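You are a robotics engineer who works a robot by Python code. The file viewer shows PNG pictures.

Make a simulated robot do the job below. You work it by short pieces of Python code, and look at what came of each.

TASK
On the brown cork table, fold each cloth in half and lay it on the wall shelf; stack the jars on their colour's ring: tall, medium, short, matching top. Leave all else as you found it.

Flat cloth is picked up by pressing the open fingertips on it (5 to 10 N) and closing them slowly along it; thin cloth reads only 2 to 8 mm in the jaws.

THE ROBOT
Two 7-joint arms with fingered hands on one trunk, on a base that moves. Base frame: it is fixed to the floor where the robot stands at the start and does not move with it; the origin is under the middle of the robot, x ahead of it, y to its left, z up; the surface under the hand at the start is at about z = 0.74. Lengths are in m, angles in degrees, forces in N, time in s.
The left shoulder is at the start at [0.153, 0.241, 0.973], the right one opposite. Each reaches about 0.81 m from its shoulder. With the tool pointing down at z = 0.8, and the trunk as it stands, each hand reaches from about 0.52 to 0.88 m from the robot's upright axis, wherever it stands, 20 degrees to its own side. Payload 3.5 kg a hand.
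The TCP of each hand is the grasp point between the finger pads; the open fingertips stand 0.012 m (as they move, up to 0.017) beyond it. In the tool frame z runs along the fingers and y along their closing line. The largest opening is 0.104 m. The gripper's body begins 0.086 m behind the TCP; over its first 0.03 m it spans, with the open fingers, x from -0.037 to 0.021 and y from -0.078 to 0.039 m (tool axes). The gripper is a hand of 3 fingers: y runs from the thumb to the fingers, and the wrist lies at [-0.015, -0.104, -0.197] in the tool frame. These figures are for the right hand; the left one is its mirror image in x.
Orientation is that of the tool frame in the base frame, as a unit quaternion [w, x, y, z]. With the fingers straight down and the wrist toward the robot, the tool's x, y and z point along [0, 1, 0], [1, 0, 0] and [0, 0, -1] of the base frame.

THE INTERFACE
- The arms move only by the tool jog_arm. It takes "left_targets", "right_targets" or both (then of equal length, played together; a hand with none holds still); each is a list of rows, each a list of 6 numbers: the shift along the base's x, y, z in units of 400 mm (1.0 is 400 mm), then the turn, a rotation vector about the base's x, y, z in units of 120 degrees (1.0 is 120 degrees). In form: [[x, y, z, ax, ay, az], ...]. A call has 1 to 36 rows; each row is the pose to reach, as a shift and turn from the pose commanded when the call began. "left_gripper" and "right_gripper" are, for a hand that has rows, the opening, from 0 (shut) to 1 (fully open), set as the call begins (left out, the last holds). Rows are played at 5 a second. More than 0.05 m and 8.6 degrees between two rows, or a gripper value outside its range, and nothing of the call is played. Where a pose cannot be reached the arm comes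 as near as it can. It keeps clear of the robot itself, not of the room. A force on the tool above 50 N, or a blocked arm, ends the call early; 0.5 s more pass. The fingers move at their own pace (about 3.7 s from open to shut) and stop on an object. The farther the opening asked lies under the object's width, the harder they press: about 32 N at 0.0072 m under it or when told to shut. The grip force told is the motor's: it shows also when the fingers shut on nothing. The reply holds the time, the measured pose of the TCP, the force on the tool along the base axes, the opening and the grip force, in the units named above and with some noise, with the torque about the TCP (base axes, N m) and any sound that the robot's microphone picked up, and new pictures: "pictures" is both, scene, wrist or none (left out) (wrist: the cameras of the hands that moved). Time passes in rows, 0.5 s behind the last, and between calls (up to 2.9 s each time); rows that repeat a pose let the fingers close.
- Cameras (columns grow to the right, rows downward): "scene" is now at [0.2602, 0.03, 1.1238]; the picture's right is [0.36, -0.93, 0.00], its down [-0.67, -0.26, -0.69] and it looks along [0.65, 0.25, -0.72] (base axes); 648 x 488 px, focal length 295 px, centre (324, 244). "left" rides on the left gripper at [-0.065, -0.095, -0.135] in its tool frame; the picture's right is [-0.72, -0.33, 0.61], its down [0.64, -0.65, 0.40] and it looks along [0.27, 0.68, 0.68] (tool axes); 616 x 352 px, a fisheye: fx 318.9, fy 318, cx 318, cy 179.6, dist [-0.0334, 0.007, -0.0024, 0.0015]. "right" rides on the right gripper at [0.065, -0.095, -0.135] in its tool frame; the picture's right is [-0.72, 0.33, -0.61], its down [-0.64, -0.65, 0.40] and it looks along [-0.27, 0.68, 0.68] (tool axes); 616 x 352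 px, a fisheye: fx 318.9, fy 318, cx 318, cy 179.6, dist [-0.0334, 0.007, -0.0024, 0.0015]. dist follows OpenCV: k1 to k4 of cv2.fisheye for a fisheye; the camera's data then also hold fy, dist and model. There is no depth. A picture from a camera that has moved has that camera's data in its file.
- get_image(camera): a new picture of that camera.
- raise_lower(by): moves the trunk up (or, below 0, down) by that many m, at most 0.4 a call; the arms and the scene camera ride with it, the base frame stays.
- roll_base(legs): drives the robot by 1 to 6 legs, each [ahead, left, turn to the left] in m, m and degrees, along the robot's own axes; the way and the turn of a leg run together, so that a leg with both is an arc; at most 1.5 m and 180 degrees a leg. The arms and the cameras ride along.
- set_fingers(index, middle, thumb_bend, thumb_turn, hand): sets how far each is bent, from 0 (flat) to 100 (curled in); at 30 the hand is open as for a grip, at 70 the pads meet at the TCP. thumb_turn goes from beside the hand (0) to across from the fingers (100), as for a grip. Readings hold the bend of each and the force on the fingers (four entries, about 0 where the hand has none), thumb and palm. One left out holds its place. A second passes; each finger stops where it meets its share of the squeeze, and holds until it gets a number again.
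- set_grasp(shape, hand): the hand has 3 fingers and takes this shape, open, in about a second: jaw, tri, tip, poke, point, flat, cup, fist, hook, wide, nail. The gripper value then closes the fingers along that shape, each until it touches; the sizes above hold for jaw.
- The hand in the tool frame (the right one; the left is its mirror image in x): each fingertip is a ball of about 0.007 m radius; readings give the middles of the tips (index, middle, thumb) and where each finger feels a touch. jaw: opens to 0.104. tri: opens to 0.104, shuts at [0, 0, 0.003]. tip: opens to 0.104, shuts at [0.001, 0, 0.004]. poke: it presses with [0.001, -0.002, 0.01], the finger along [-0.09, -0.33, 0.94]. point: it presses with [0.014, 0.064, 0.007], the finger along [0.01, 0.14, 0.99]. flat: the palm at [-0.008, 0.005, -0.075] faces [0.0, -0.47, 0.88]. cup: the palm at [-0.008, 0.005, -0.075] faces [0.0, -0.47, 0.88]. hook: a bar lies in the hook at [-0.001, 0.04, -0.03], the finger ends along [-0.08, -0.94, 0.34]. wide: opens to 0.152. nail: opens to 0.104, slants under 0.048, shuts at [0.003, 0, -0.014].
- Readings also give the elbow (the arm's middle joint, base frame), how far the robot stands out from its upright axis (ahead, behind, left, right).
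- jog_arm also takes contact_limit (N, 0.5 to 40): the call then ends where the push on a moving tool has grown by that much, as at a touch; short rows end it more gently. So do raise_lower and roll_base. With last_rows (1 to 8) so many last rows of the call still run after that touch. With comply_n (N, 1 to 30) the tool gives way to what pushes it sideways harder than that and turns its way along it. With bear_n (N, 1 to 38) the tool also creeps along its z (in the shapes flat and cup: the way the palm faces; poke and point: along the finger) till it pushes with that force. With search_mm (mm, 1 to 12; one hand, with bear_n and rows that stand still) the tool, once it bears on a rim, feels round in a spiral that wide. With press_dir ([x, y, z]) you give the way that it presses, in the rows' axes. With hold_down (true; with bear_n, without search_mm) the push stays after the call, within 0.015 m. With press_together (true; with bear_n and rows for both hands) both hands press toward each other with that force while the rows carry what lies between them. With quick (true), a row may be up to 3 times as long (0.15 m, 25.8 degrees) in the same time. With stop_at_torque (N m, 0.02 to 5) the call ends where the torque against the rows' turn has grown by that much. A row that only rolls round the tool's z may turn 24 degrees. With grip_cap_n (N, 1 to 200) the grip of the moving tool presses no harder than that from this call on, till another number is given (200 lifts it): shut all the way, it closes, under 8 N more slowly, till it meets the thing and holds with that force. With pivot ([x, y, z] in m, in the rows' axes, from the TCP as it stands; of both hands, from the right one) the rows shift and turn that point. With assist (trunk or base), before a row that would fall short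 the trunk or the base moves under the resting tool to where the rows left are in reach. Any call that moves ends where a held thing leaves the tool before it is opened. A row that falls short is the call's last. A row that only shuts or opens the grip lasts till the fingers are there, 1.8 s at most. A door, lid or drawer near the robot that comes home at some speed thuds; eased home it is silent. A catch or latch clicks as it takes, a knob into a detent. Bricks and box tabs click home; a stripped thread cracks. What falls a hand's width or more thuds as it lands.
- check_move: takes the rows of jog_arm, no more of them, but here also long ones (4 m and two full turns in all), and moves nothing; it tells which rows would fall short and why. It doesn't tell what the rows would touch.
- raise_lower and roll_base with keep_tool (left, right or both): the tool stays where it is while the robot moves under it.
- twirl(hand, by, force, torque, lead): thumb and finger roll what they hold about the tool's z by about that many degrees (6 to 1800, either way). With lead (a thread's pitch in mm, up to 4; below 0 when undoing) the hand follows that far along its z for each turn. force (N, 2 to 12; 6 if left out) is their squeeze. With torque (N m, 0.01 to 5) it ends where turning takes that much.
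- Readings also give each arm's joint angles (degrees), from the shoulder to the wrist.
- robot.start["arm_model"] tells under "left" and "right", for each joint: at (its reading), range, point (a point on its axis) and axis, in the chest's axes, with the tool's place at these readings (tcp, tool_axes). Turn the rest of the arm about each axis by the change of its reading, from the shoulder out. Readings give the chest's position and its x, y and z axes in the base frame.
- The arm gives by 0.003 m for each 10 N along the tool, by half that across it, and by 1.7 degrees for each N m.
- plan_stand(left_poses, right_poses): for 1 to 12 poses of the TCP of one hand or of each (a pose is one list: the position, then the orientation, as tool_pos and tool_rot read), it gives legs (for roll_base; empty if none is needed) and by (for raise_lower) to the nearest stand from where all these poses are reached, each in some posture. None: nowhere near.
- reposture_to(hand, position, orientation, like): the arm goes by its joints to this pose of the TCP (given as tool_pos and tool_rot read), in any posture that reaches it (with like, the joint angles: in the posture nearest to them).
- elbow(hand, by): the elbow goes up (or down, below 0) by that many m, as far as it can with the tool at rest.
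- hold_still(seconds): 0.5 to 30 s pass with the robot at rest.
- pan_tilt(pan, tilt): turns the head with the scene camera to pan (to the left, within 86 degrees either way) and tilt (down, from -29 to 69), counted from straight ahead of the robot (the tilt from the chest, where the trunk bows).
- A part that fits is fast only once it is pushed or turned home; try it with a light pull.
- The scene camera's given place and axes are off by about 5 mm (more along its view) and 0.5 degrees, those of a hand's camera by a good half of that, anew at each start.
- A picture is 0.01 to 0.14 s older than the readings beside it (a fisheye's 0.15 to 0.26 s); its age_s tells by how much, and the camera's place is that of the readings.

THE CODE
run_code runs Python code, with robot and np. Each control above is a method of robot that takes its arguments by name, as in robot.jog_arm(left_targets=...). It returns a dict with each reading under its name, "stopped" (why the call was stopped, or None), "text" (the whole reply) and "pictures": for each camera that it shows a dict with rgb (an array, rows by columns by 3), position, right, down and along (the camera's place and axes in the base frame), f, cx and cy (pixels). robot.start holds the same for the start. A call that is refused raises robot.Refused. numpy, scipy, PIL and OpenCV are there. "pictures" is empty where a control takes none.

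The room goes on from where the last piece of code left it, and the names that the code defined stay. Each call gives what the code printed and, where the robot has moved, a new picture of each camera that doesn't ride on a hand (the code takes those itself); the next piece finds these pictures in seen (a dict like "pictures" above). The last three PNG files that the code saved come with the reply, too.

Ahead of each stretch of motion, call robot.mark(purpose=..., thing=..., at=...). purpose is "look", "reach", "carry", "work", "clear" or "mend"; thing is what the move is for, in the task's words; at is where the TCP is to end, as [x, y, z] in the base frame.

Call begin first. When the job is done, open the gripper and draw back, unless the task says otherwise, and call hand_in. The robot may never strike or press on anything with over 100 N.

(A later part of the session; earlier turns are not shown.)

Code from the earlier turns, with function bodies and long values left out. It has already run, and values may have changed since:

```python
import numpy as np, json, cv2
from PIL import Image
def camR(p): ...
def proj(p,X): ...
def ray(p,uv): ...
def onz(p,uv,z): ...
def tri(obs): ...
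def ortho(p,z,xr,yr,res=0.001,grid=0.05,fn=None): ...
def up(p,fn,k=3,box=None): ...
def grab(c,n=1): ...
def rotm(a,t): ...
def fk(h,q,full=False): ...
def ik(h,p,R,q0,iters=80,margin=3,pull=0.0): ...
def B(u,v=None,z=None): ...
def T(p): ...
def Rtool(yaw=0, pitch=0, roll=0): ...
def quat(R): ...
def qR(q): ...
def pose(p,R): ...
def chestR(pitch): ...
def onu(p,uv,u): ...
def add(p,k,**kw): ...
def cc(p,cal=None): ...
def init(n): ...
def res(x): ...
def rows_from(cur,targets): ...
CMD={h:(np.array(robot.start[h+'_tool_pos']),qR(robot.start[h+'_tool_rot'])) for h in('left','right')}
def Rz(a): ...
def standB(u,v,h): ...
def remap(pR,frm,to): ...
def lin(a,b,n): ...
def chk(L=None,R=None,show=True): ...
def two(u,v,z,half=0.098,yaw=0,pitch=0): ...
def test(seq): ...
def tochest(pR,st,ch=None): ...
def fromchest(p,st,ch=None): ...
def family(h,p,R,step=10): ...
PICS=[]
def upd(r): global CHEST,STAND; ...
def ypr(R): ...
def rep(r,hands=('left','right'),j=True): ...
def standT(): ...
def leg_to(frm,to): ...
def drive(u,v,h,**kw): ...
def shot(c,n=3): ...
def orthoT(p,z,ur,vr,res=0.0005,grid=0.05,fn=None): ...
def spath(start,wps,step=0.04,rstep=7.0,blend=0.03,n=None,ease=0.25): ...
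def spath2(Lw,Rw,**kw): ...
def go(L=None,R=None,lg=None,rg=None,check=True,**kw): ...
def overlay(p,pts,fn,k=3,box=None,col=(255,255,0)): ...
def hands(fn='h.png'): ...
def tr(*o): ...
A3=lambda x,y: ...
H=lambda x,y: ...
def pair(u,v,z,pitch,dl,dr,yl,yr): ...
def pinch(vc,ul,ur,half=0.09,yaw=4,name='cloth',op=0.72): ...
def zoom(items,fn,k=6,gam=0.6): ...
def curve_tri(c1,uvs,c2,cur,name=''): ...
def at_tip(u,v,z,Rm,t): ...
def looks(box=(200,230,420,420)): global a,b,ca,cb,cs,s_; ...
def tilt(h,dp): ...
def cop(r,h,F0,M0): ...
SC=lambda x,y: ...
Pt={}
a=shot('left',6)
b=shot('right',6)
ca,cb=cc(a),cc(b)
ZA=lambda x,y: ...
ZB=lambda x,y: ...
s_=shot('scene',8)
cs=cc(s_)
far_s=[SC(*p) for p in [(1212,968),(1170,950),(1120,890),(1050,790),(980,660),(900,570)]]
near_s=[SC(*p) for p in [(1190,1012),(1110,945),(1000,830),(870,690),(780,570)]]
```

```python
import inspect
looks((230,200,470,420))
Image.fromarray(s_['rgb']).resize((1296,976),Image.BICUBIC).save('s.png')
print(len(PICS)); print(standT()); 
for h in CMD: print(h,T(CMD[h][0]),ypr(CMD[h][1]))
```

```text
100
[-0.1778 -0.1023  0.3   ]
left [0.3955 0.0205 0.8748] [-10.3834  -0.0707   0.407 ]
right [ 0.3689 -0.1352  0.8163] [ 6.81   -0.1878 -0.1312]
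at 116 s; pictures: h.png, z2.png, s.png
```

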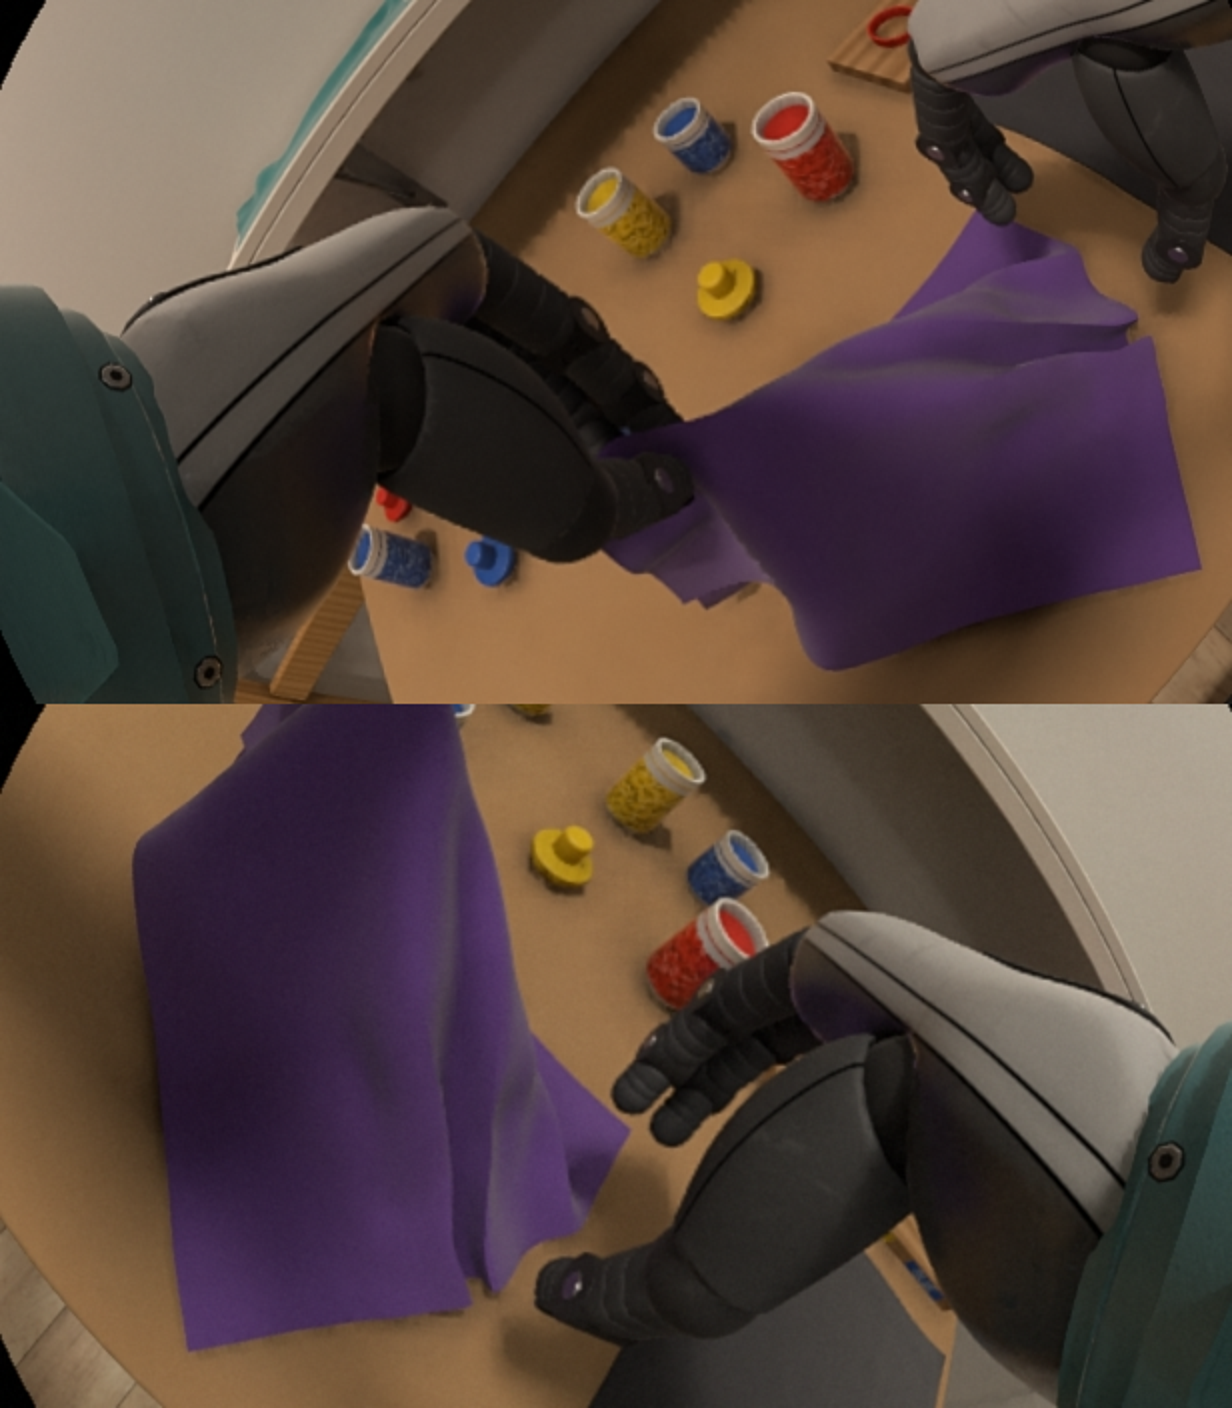

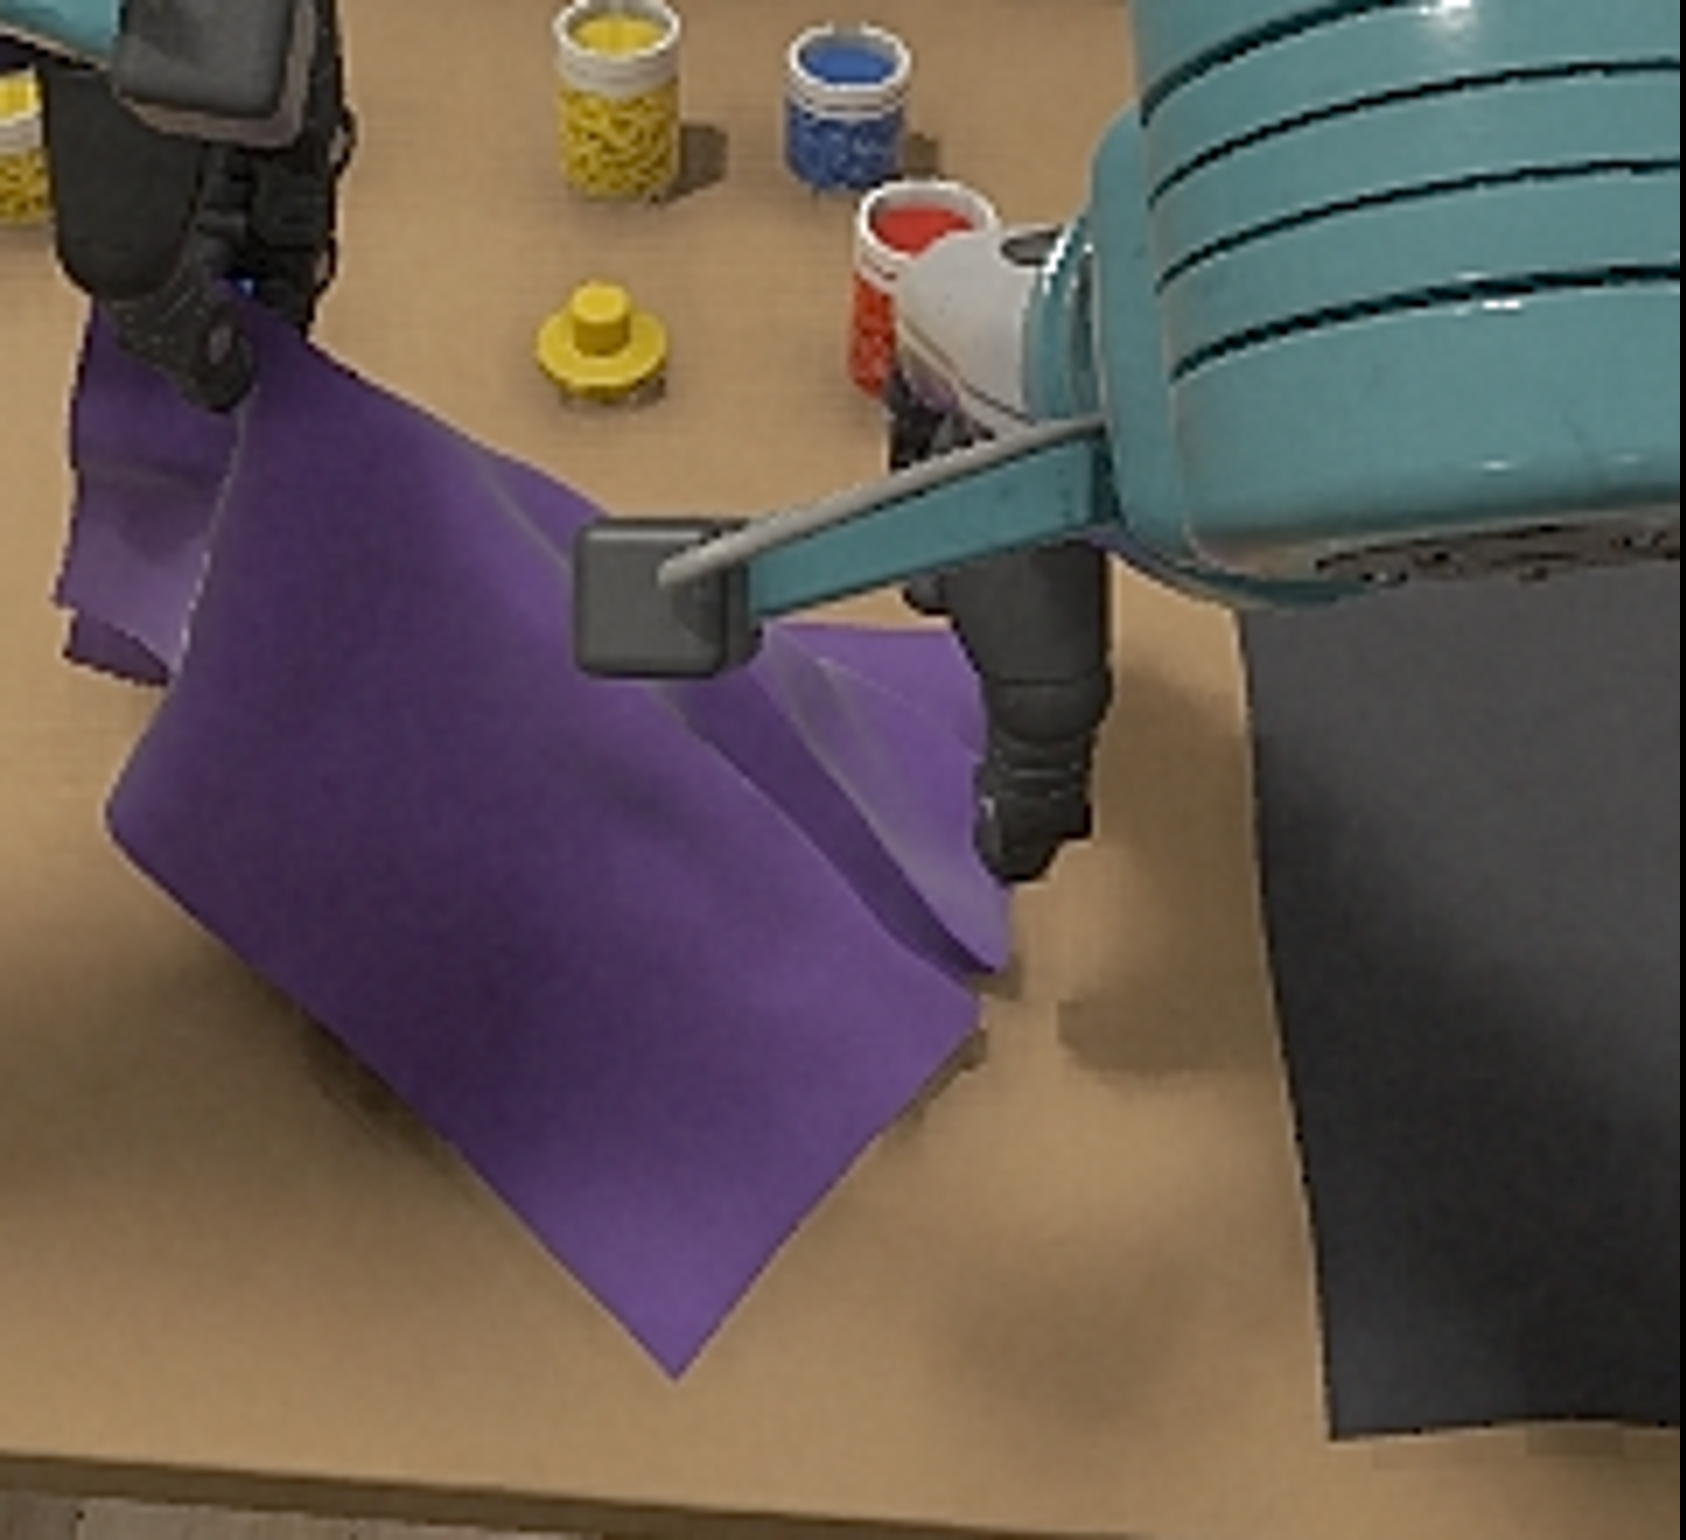

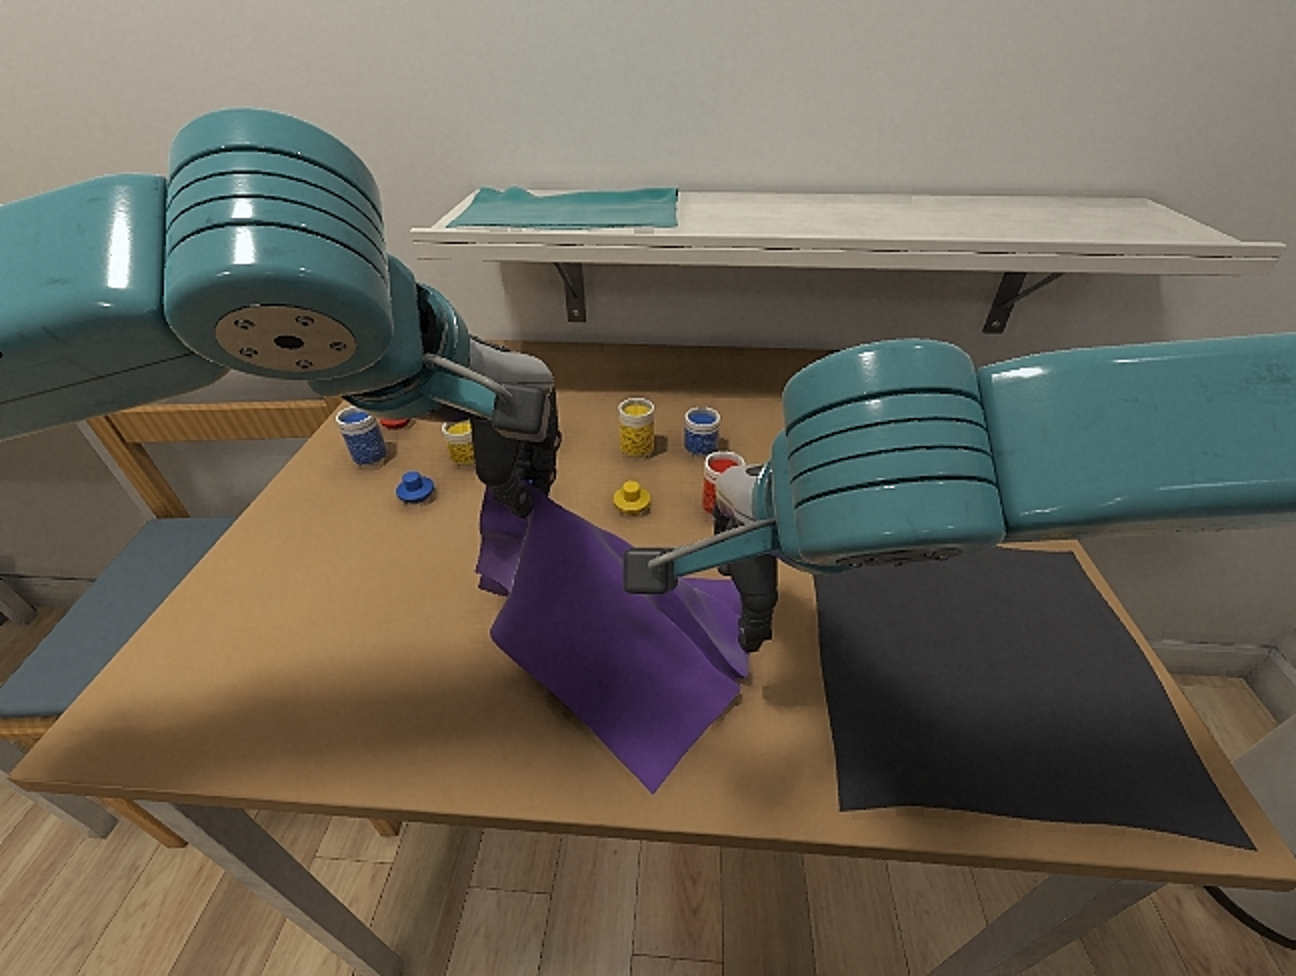

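```python
zoom([(a,(440,90,610,230))],'z1.png',k=9,gam=0.7)
zoom([(b,(190,130,340,320))],'z3.png',k=8,gam=0.7)
# ridge contours back-projected on several heights
cl=[(567.5,161),(540,160),(520,159),(500,157.5),(470,161)]
cr=[(245,293),(243.5,263),(245,245),(246.5,228),(260,195.5)]
csn=[(372.1,338.9),(358.6,325.7),(352,317),(347.1,308.6),(340,292.9)]
for z in (0.752,0.76,0.77,0.78):
    print(z)
    for nm,p,c in(('L',ca,cl),('R',cb,cr),('S',cs,csn)):
        print('  ',nm,[tuple(np.round(T(onz(p,np.array(x,float),z))[:2],4)) for x in c])
X=tr((ca,(415,334)),(cb,(68,75)),(cs,(245.3,316.4)))
X=tr((ca,(353,304)),(cb,(121,22)),(cs,(239.3,293.6)))
```

```text
0.752
   L [(np.float64(0.3476), np.float64(-0.1378)), (np.float64(0.37), np.float64(-0.124)), (np.float64(0.3865), np.float64(-0.1142)), (np.float64(0.4035), np.float64(-0.1048)), (np.float64(0.4261), np.float64(-0.0859))]
   R [(np.float64(0.3457), np.float64(-0.1425)), (np.float64(0.3624), np.float64(-0.129)), (np.float64(0.3739), np.float64(-0.1219)), (np.float64(0.3852), np.float64(-0.115)), (np.float64(0.4151), np.float64(-0.1068))]
   S [(np.float64(0.3453), np.float64(-0.1408)), (np.float64(0.3669), np.float64(-0.121)), (np.float64(0.3825), np.float64(-0.1107)), (np.float64(0.3985), np.float64(-0.1026)), (np.float64(0.4312), np.float64(-0.0898))]
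0.76
   L [(np.float64(0.3458), np.float64(-0.1343)), (np.float64(0.3675), np.float64(-0.1209)), (np.float64(0.3834), np.float64(-0.1114)), (np.float64(0.3999), np.float64(-0.1023)), (np.float64(0.4218), np.float64(-0.0839))]
   R [(np.float64(0.3425), np.float64(-0.1401)), (np.float64(0.3586), np.float64(-0.1271)), (np.float64(0.3696), np.float64(-0.1203)), (np.float64(0.3804), np.float64(-0.1137)), (np.float64(0.4091), np.float64(-0.1059))]
   S [(np.float64(0.3401), np.float64(-0.1398)), (np.float64(0.3613), np.float64(-0.1204)), (np.float64(0.3766), np.float64(-0.1103)), (np.float64(0.3923), np.float64(-0.1023)), (np.float64(0.4243), np.float64(-0.0898))]
0.77
   L [(np.float64(0.3435), np.float64(-0.1298)), (np.float64(0.3643), np.float64(-0.1169)), (np.float64(0.3796), np.float64(-0.1079)), (np.float64(0.3955), np.float64(-0.0991)), (np.float64(0.4165), np.float64(-0.0815))]
   R [(np.float64(0.3385), np.float64(-0.1371)), (np.float64(0.3537), np.float64(-0.1248)), (np.float64(0.3642), np.float64(-0.1184)), (np.float64(0.3744), np.float64(-0.1121)), (np.float64(0.4016), np.float64(-0.1047))]
   S [(np.float64(0.3336), np.float64(-0.1385)), (np.float64(0.3543), np.float64(-0.1196)), (np.float64(0.3692), np.float64(-0.1098)), (np.float64(0.3844), np.float64(-0.102)), (np.float64(0.4156), np.float64(-0.0898))]
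0.78
   L [(np.float64(0.3411), np.float64(-0.1254)), (np.float64(0.3611), np.float64(-0.113)), (np.float64(0.3758), np.float64(-0.1043)), (np.float64(0.391), np.float64(-0.0959)), (np.float64(0.4111), np.float64(-0.079))]
   R [(np.float64(0.3345), np.float64(-0.1341)), (np.float64(0.3489), np.float64(-0.1225)), (np.float64(0.3588), np.float64(-0.1164)), (np.float64(0.3685), np.float64(-0.1104)), (np.float64(0.3942), np.float64(-0.1034))]
   S [(np.float64(0.3272), np.float64(-0.1372)), (np.float64(0.3473), np.float64(-0.1188)), (np.float64(0.3617), np.float64(-0.1093)), (np.float64(0.3766), np.float64(-0.1017)), (np.float64(0.4069), np.float64(-0.0898))]
[0.3444 0.0462 0.7843] [array([ 1.1, -1.3]), array([ 1.6, -5. ]), array([0. , 2.1])]
[0.4065 0.0772 0.772 ] [array([ 0.9, -1.1]), array([-4.5,  4.1]), array([-0.4, -3. ])]
at 116 s; pictures: z1.png, z3.png
```

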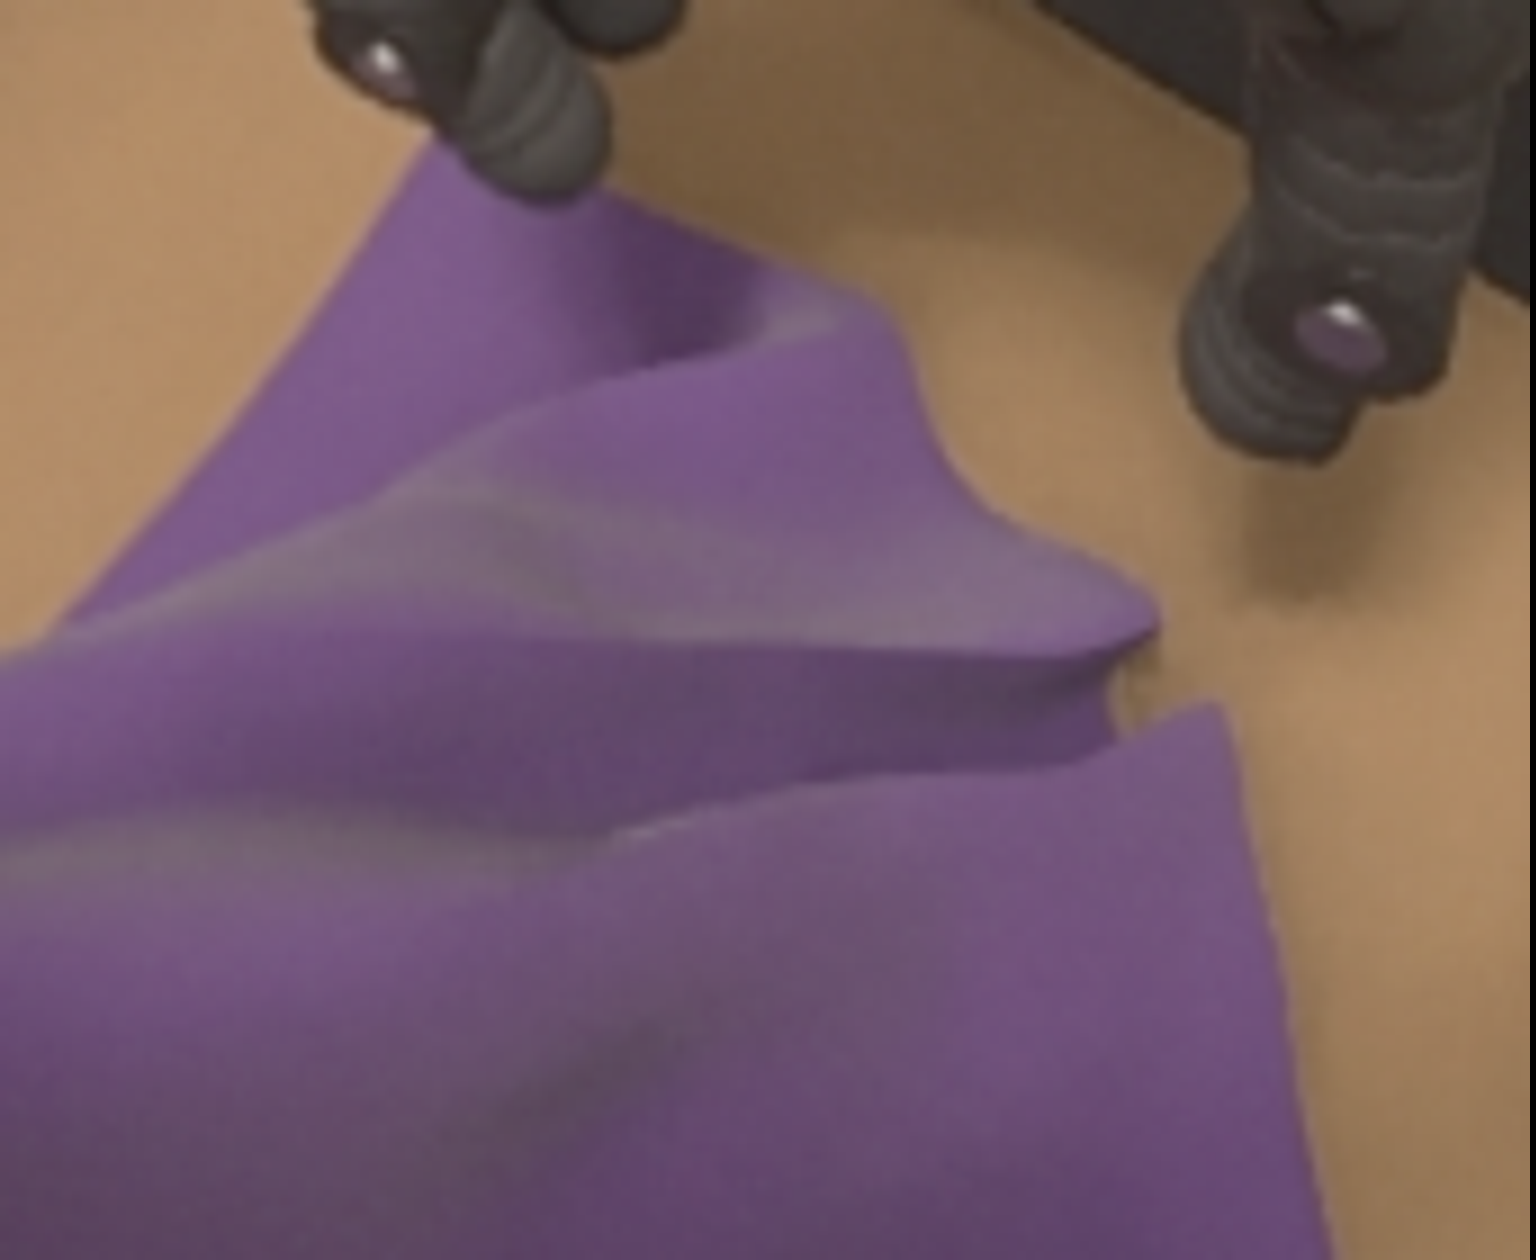

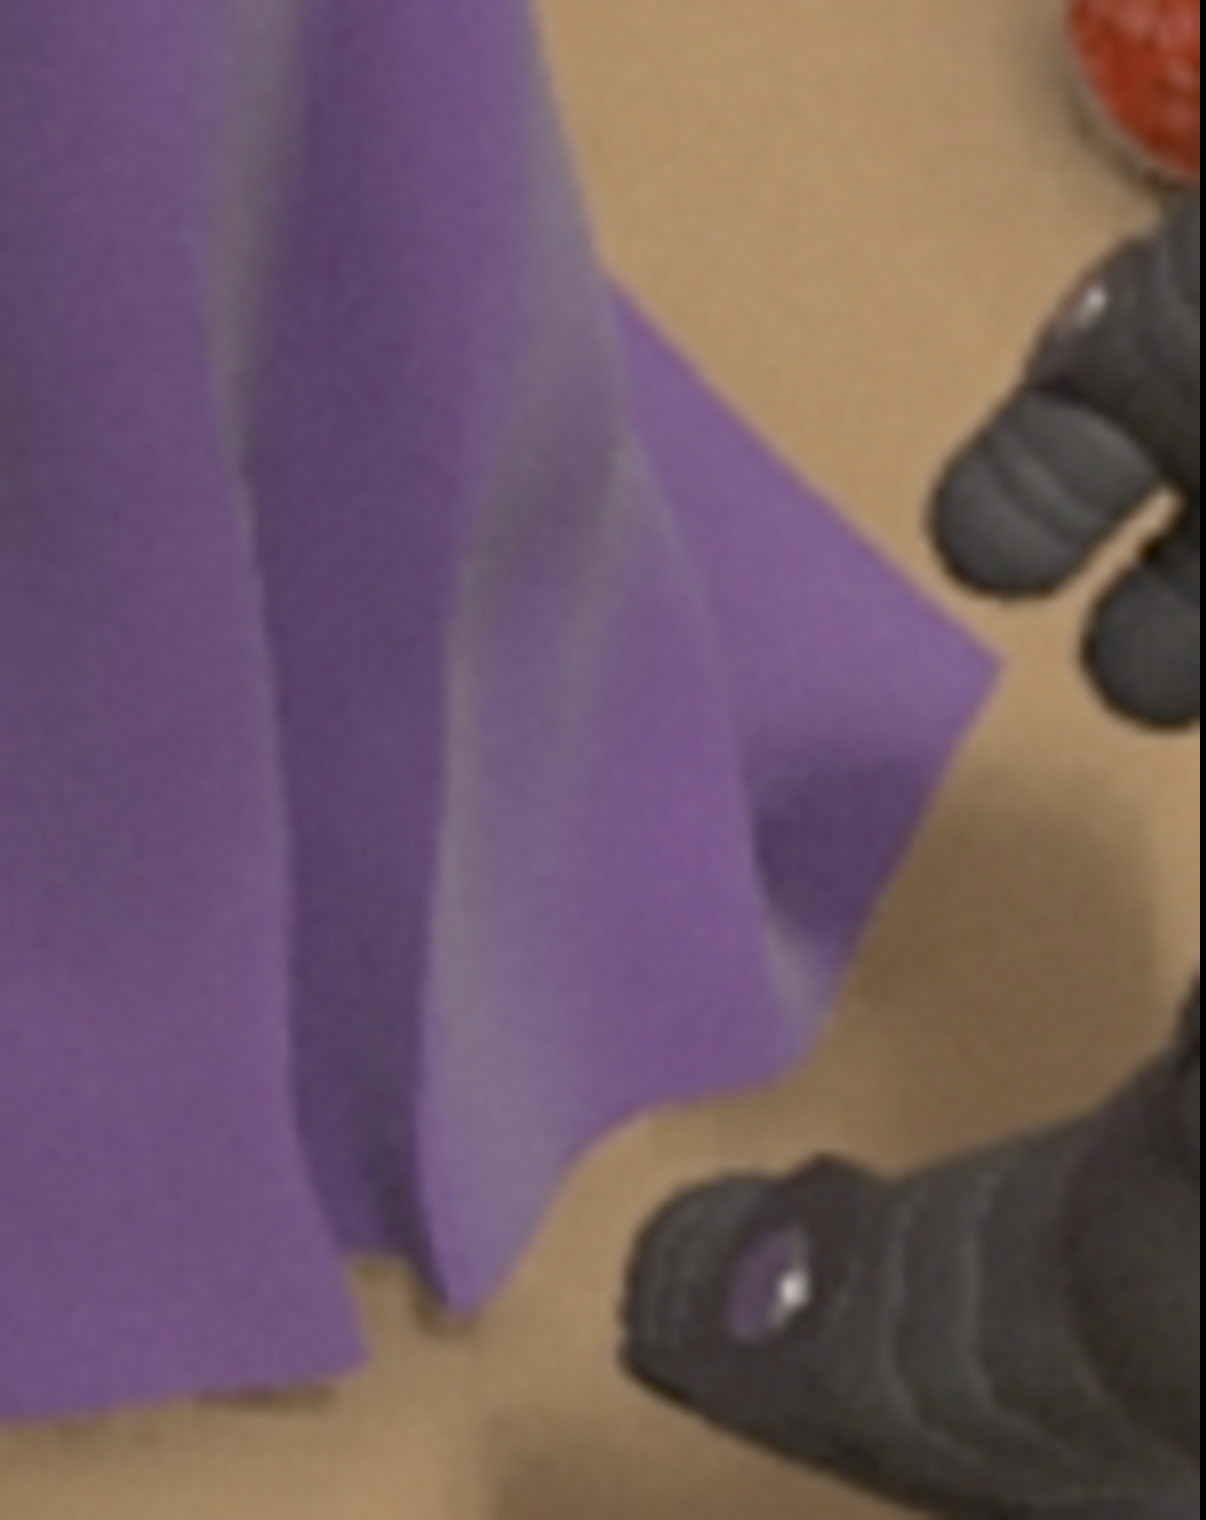

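```python
gR=(B(0.367,-0.107,0.754),Rtool(-25,0.3))
robot.mark(purpose='reach',thing='purple cloth',at=[float(x) for x in gR[0]])
Lp,Rp=spath2([(CMD['left'][0],Rtool(-21))],[(gR[0]+[0,0,0.040],gR[1])],step=0.02,rstep=6)
print(len(Lp), chk(Lp+[Lp[-1]],Rp+[gR]))
r=go(Lp,Rp,rg=0.32); rep(r)
looks((230,200,470,420))
```

```text
every row is in reach
8 {'stopped': None, 'text': 'every row is in reach\nleft fingertips at the last pose, as now bent (base frame): [[0.388, 0.102, 0.871], [0.395, 0.12, 0.873], [0.375, 0.11, 0.874]]\nright fingertips at the last pose, as now bent (base frame): [[0.416, -0.021, 0.75], [0.412, -0.037, 0.75], [0.35, -0.013, 0.751]]', 'every row is in reach': '', 'left fingertips at the last pose, as now bent (base frame)': [[0.388, 0.102, 0.871], [0.395, 0.12, 0.873], [0.375, 0.11, 0.874]], 'right fingertips at the last pose, as now bent (base frame)': [[0.416, -0.021, 0.75], [0.412, -0.037, 0.75], [0.35, -0.013, 0.751]], 'pictures': {}}
t 117.9 stopped: None
  left T [0.395  0.0197 0.8752] ypr [-20.6   0.2  -0.2] F [0.3, -0.3, -0.3] M [0.06, 0.03, 0.01] w 0.0095 gf 9.6 ff [0.0, 0.0, 0.1, 0.1, 0.0, 0.1]
     tips [[-0.007, 0.0089, 0.0043], [0.0106, 0.0124, 0.0016], [-0.0004, -0.0057, 0.0012]] q [116.8, 42.9, -75.5, 118.4, 71.4, -82.2, 54.9]
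  right T [ 0.367  -0.107   0.7944] ypr [-25.1   0.1   0.1] F [-0.2, -0.6, 0.0] M [0.11, -0.03, 0.05] w 0.0337 gf 0.1 ff [0.0, 0.0, 0.1, 0.1, 0.1, 0.1]
     tips [[0.0058, 0.0235, 0.0035], [-0.01, 0.0241, 0.0039], [-0.0007, -0.0236, 0.0031]] q [124.7, 8.1, -98.5, 107.7, -110.8, 100.6, -57.0]
  > left joints allow a turn about the tool's z of : [190.0, -10.0]
  > right joints allow a turn about the tool's z of : [10.0, -90.0]
at 118 s; pictures: scene, h.png, z2.png
```

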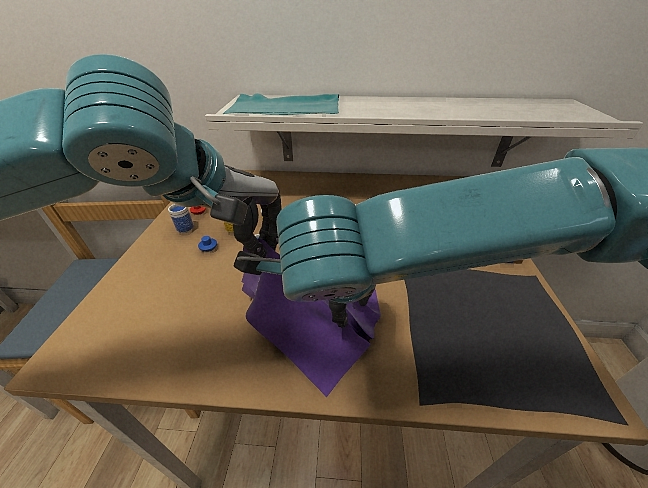

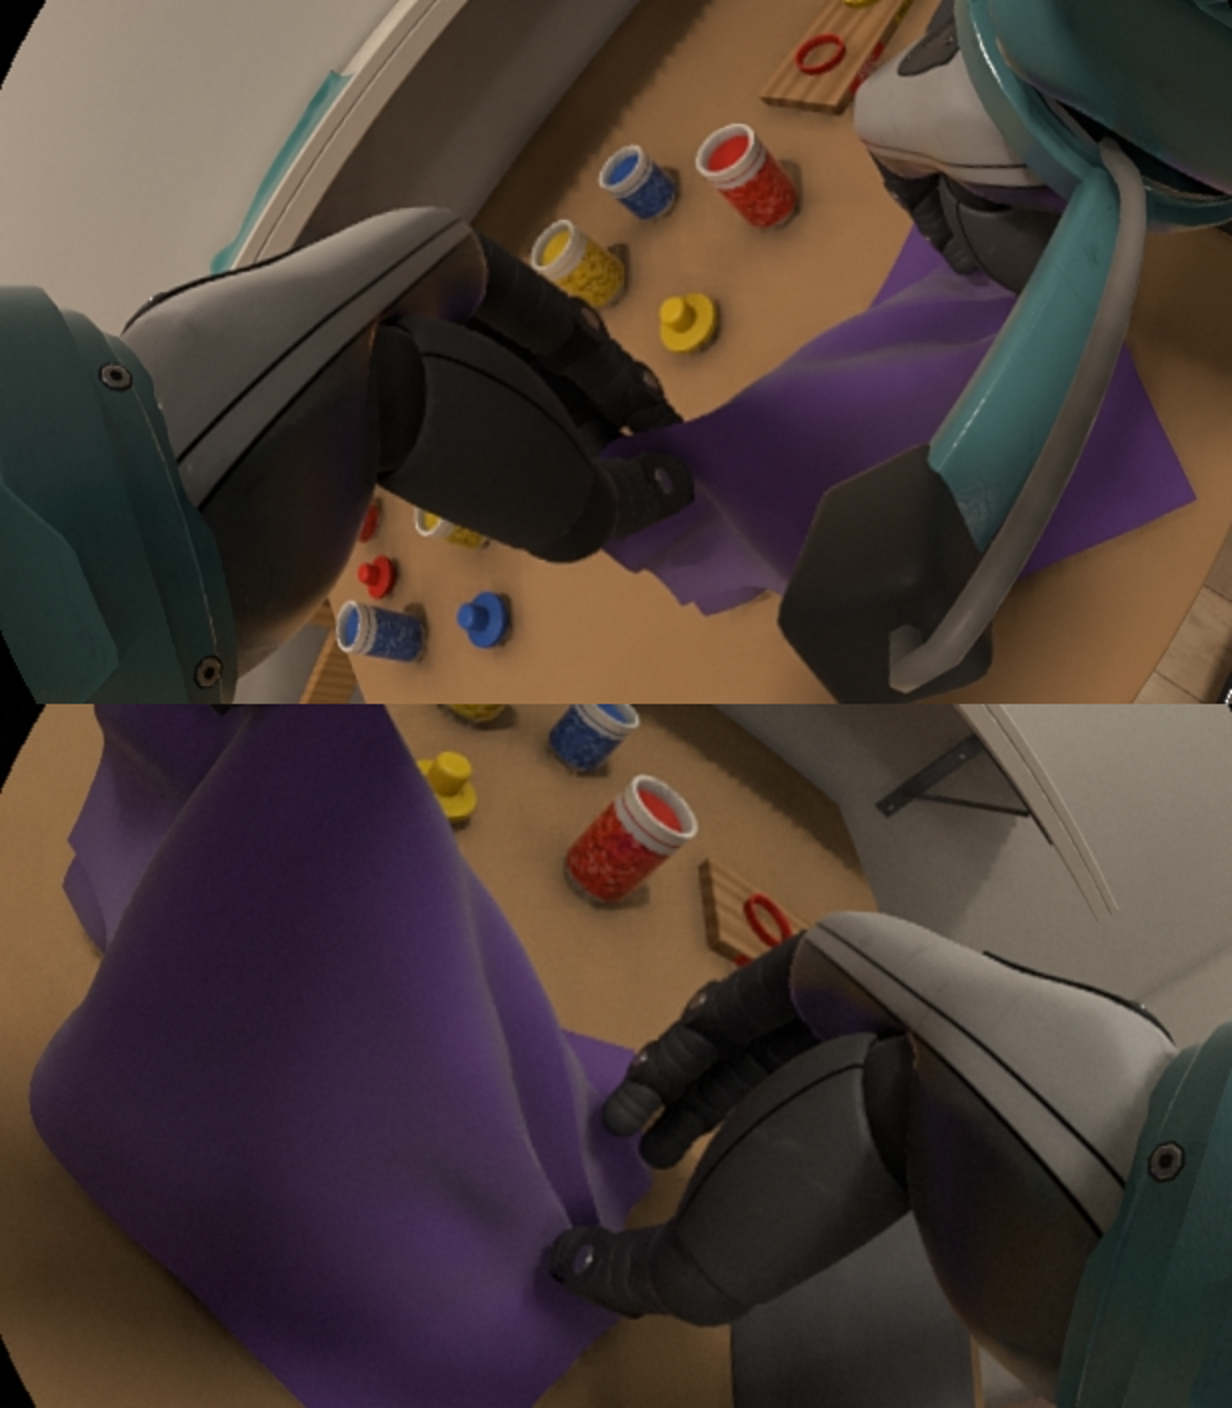

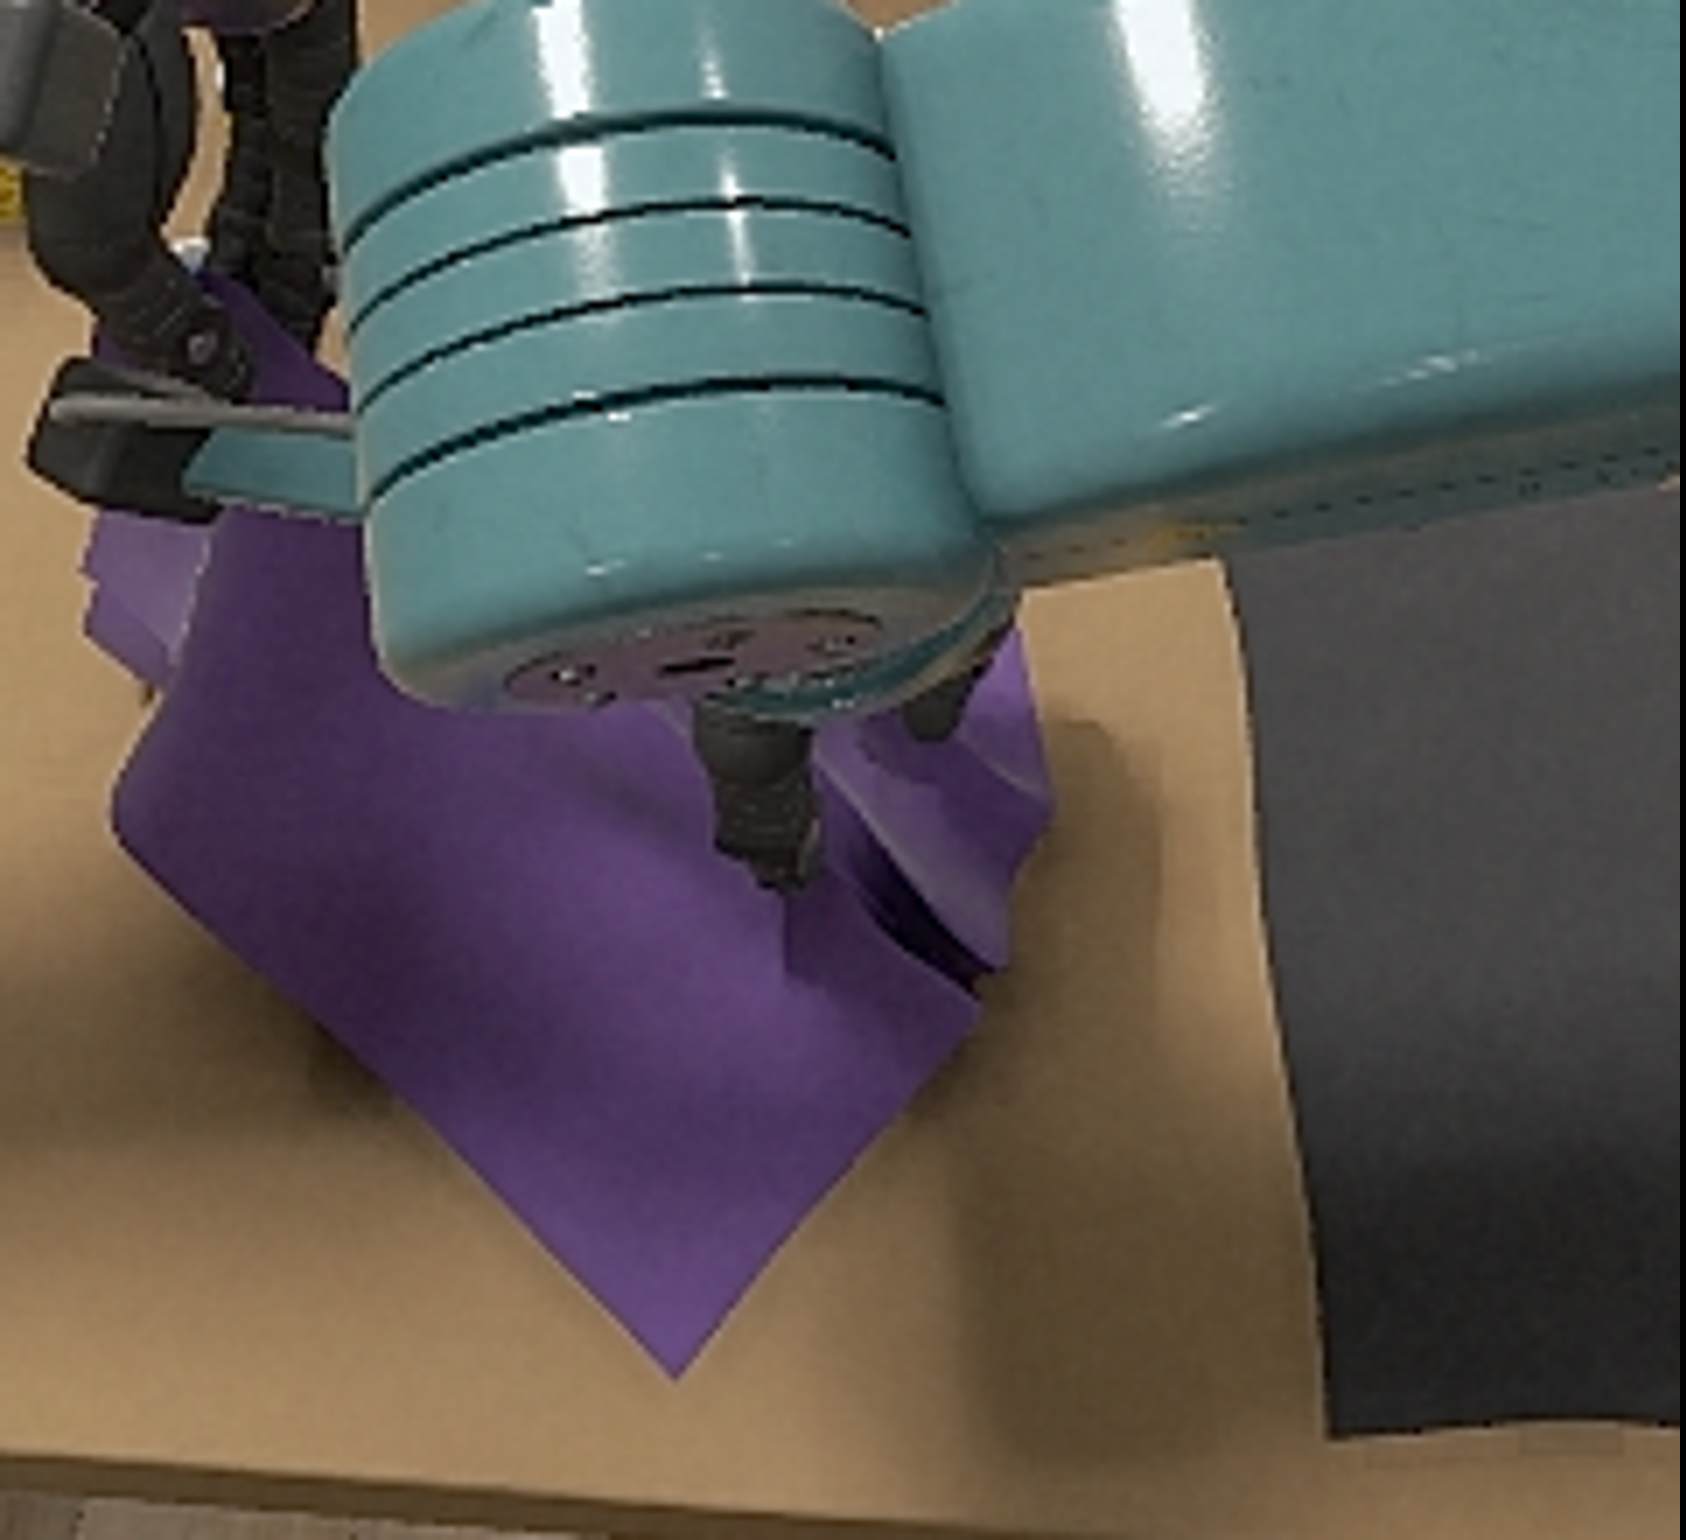

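```python
b_old=[p for p in PICS if p['cam']=='right'][-2]; cbo=cc(b_old)
zoom([(b,(220,140,350,320))],'z3.png',k=8,gam=0.7)
far_new=[(292.5,198),(293,215),(295,233),(303.5,260)]; near_new=[(252.5,183),(259,210),(267.5,233),(280,260)]
far_old=[(245,293),(243,270),(244.5,250),(246,228),(248,205)]; near_old=[(235.5,299),(227,272),(226,245),(224,218),(221,192)]
nrm=np.array([np.cos(np.radians(-40)),np.sin(np.radians(-40))])
for z in (0.752,0.76,0.77,0.78):
    print(z)
    for nm,p,c in(('far new',cb,far_new),('far old',cbo,far_old),('near new',cb,near_new),('near old',cbo,near_old)):
        print('  ',nm,np.round([T(onz(p,np.array(x,float),z))[:2] for x in c],4).tolist())
print(T(cb['position']),T(cbo['position']))
```

```text
0.752
   far new [[0.4163, -0.1232], [0.4026, -0.1241], [0.389, -0.1261], [0.3701, -0.1338]]
   far old [[0.3457, -0.1425], [0.358, -0.1317], [0.3707, -0.1239], [0.3849, -0.1147], [0.4006, -0.1047]]
   near new [[0.4174, -0.0893], [0.3986, -0.0962], [0.3836, -0.1039], [0.3666, -0.1145]]
   near old [[0.3376, -0.1395], [0.3486, -0.1236], [0.3633, -0.1114], [0.3778, -0.0979], [0.3915, -0.0833]]
0.76
   far new [[0.4113, -0.118], [0.3983, -0.1188], [0.3853, -0.1208], [0.3673, -0.1281]]
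   far old [[0.3425, -0.1401], [0.3544, -0.1297], [0.3665, -0.1222], [0.3801, -0.1134], [0.3952, -0.1038]]
   near new [[0.4125, -0.0857], [0.3944, -0.0923], [0.3802, -0.0996], [0.3639, -0.1097]]
   near old [[0.3347, -0.1372], [0.3453, -0.122], [0.3594, -0.1102], [0.3733, -0.0972], [0.3865, -0.0833]]
0.77
   far new [[0.4052, -0.1115], [0.3929, -0.1123], [0.3807, -0.1142], [0.3637, -0.121]]
   far old [[0.3385, -0.1371], [0.3498, -0.1273], [0.3612, -0.1201], [0.3742, -0.1118], [0.3885, -0.1027]]
   near new [[0.4062, -0.0811], [0.3893, -0.0873], [0.3759, -0.0942], [0.3606, -0.1037]]
   near old [[0.3311, -0.1343], [0.3412, -0.1199], [0.3546, -0.1088], [0.3677, -0.0965], [0.3802, -0.0833]]
0.78
   far new [[0.3991, -0.105], [0.3875, -0.1058], [0.3761, -0.1076], [0.3602, -0.114]]
   far old [[0.3345, -0.1341], [0.3452, -0.1248], [0.356, -0.1181], [0.3682, -0.1102], [0.3818, -0.1016]]
   near new [[0.4, -0.0766], [0.3842, -0.0824], [0.3716, -0.0889], [0.3572, -0.0978]]
   near old [[0.3276, -0.1315], [0.337, -0.1179], [0.3497, -0.1073], [0.3622, -0.0957], [0.3739, -0.0832]]
[ 0.3073 -0.0084  0.9294] [ 0.2662 -0.0826  0.9516]
at 118 s; pictures: z3.png
```

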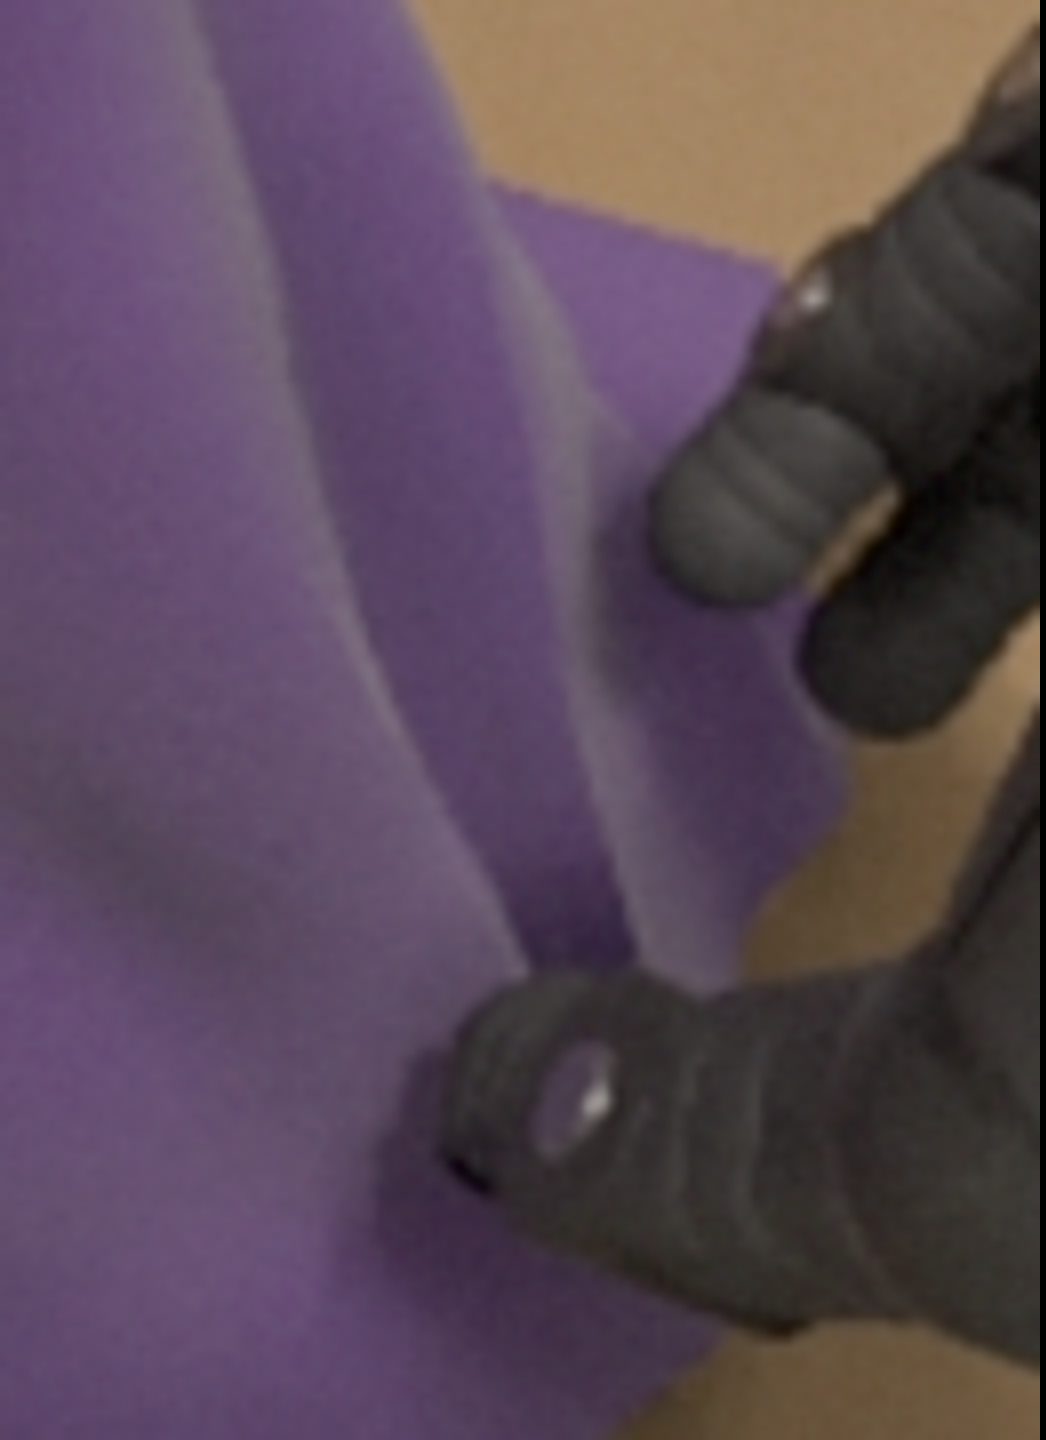

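```python
gR=(B(0.369,-0.109,0.7545),Rtool(-25,0.3))
robot.mark(purpose='reach',thing='purple cloth',at=[float(x) for x in gR[0]])
Rp=spath(CMD['right'],[gR],step=0.012)
r=go(R=Rp); rep(r,('right',),j=False)
b1=shot('right',1)
if not r['stopped']:
    r=go(R=[gR]*8,rg=0.015,grip_cap_n=10); rep(r,('right',))
looks((230,200,470,420))
zoom([(b1,(190,120,390,340)),(b,(190,120,390,340))],'z3.png',k=4,gam=0.7)
```

```text
t 119.4 stopped: None
  right T [ 0.3691 -0.109   0.7546] ypr [-25.1   0.1   0.1] F [-0.6, -0.4, 0.3] M [0.07, -0.07, 0.04] w 0.0337 gf 0.0 ff [0.1, 0.0, 0.0, 0.0, 0.0, 0.0]
  > right joints allow a turn about the tool's z of : [50.0, -90.0]
t 121.6 stopped: None
  right T [ 0.3695 -0.1092  0.7544] ypr [-25.    0.8  -0.1] F [-0.2, 0.0, 0.9] M [0.04, -0.08, 0.05] w 0.0 gf 9.1 ff [0.0, 0.0, 0.0, 0.0, 0.1, 0.0]
     tips [[0.0063, 0.0024, 0.0039], [-0.0116, 0.0032, 0.0054], [-0.0003, -0.0126, 0.0042]] q [121.0, 7.5, -102.8, 107.7, -115.7, 98.4, -54.6]
  > left_mean force : [0.26, -0.34, -0.25]
  > right_mean force : [-0.31, -0.04, 0.29]
  > right joints allow a turn about the tool's z of : [50.0, -90.0]
at 122 s; pictures: scene, h.png, z2.png, z3.png
```

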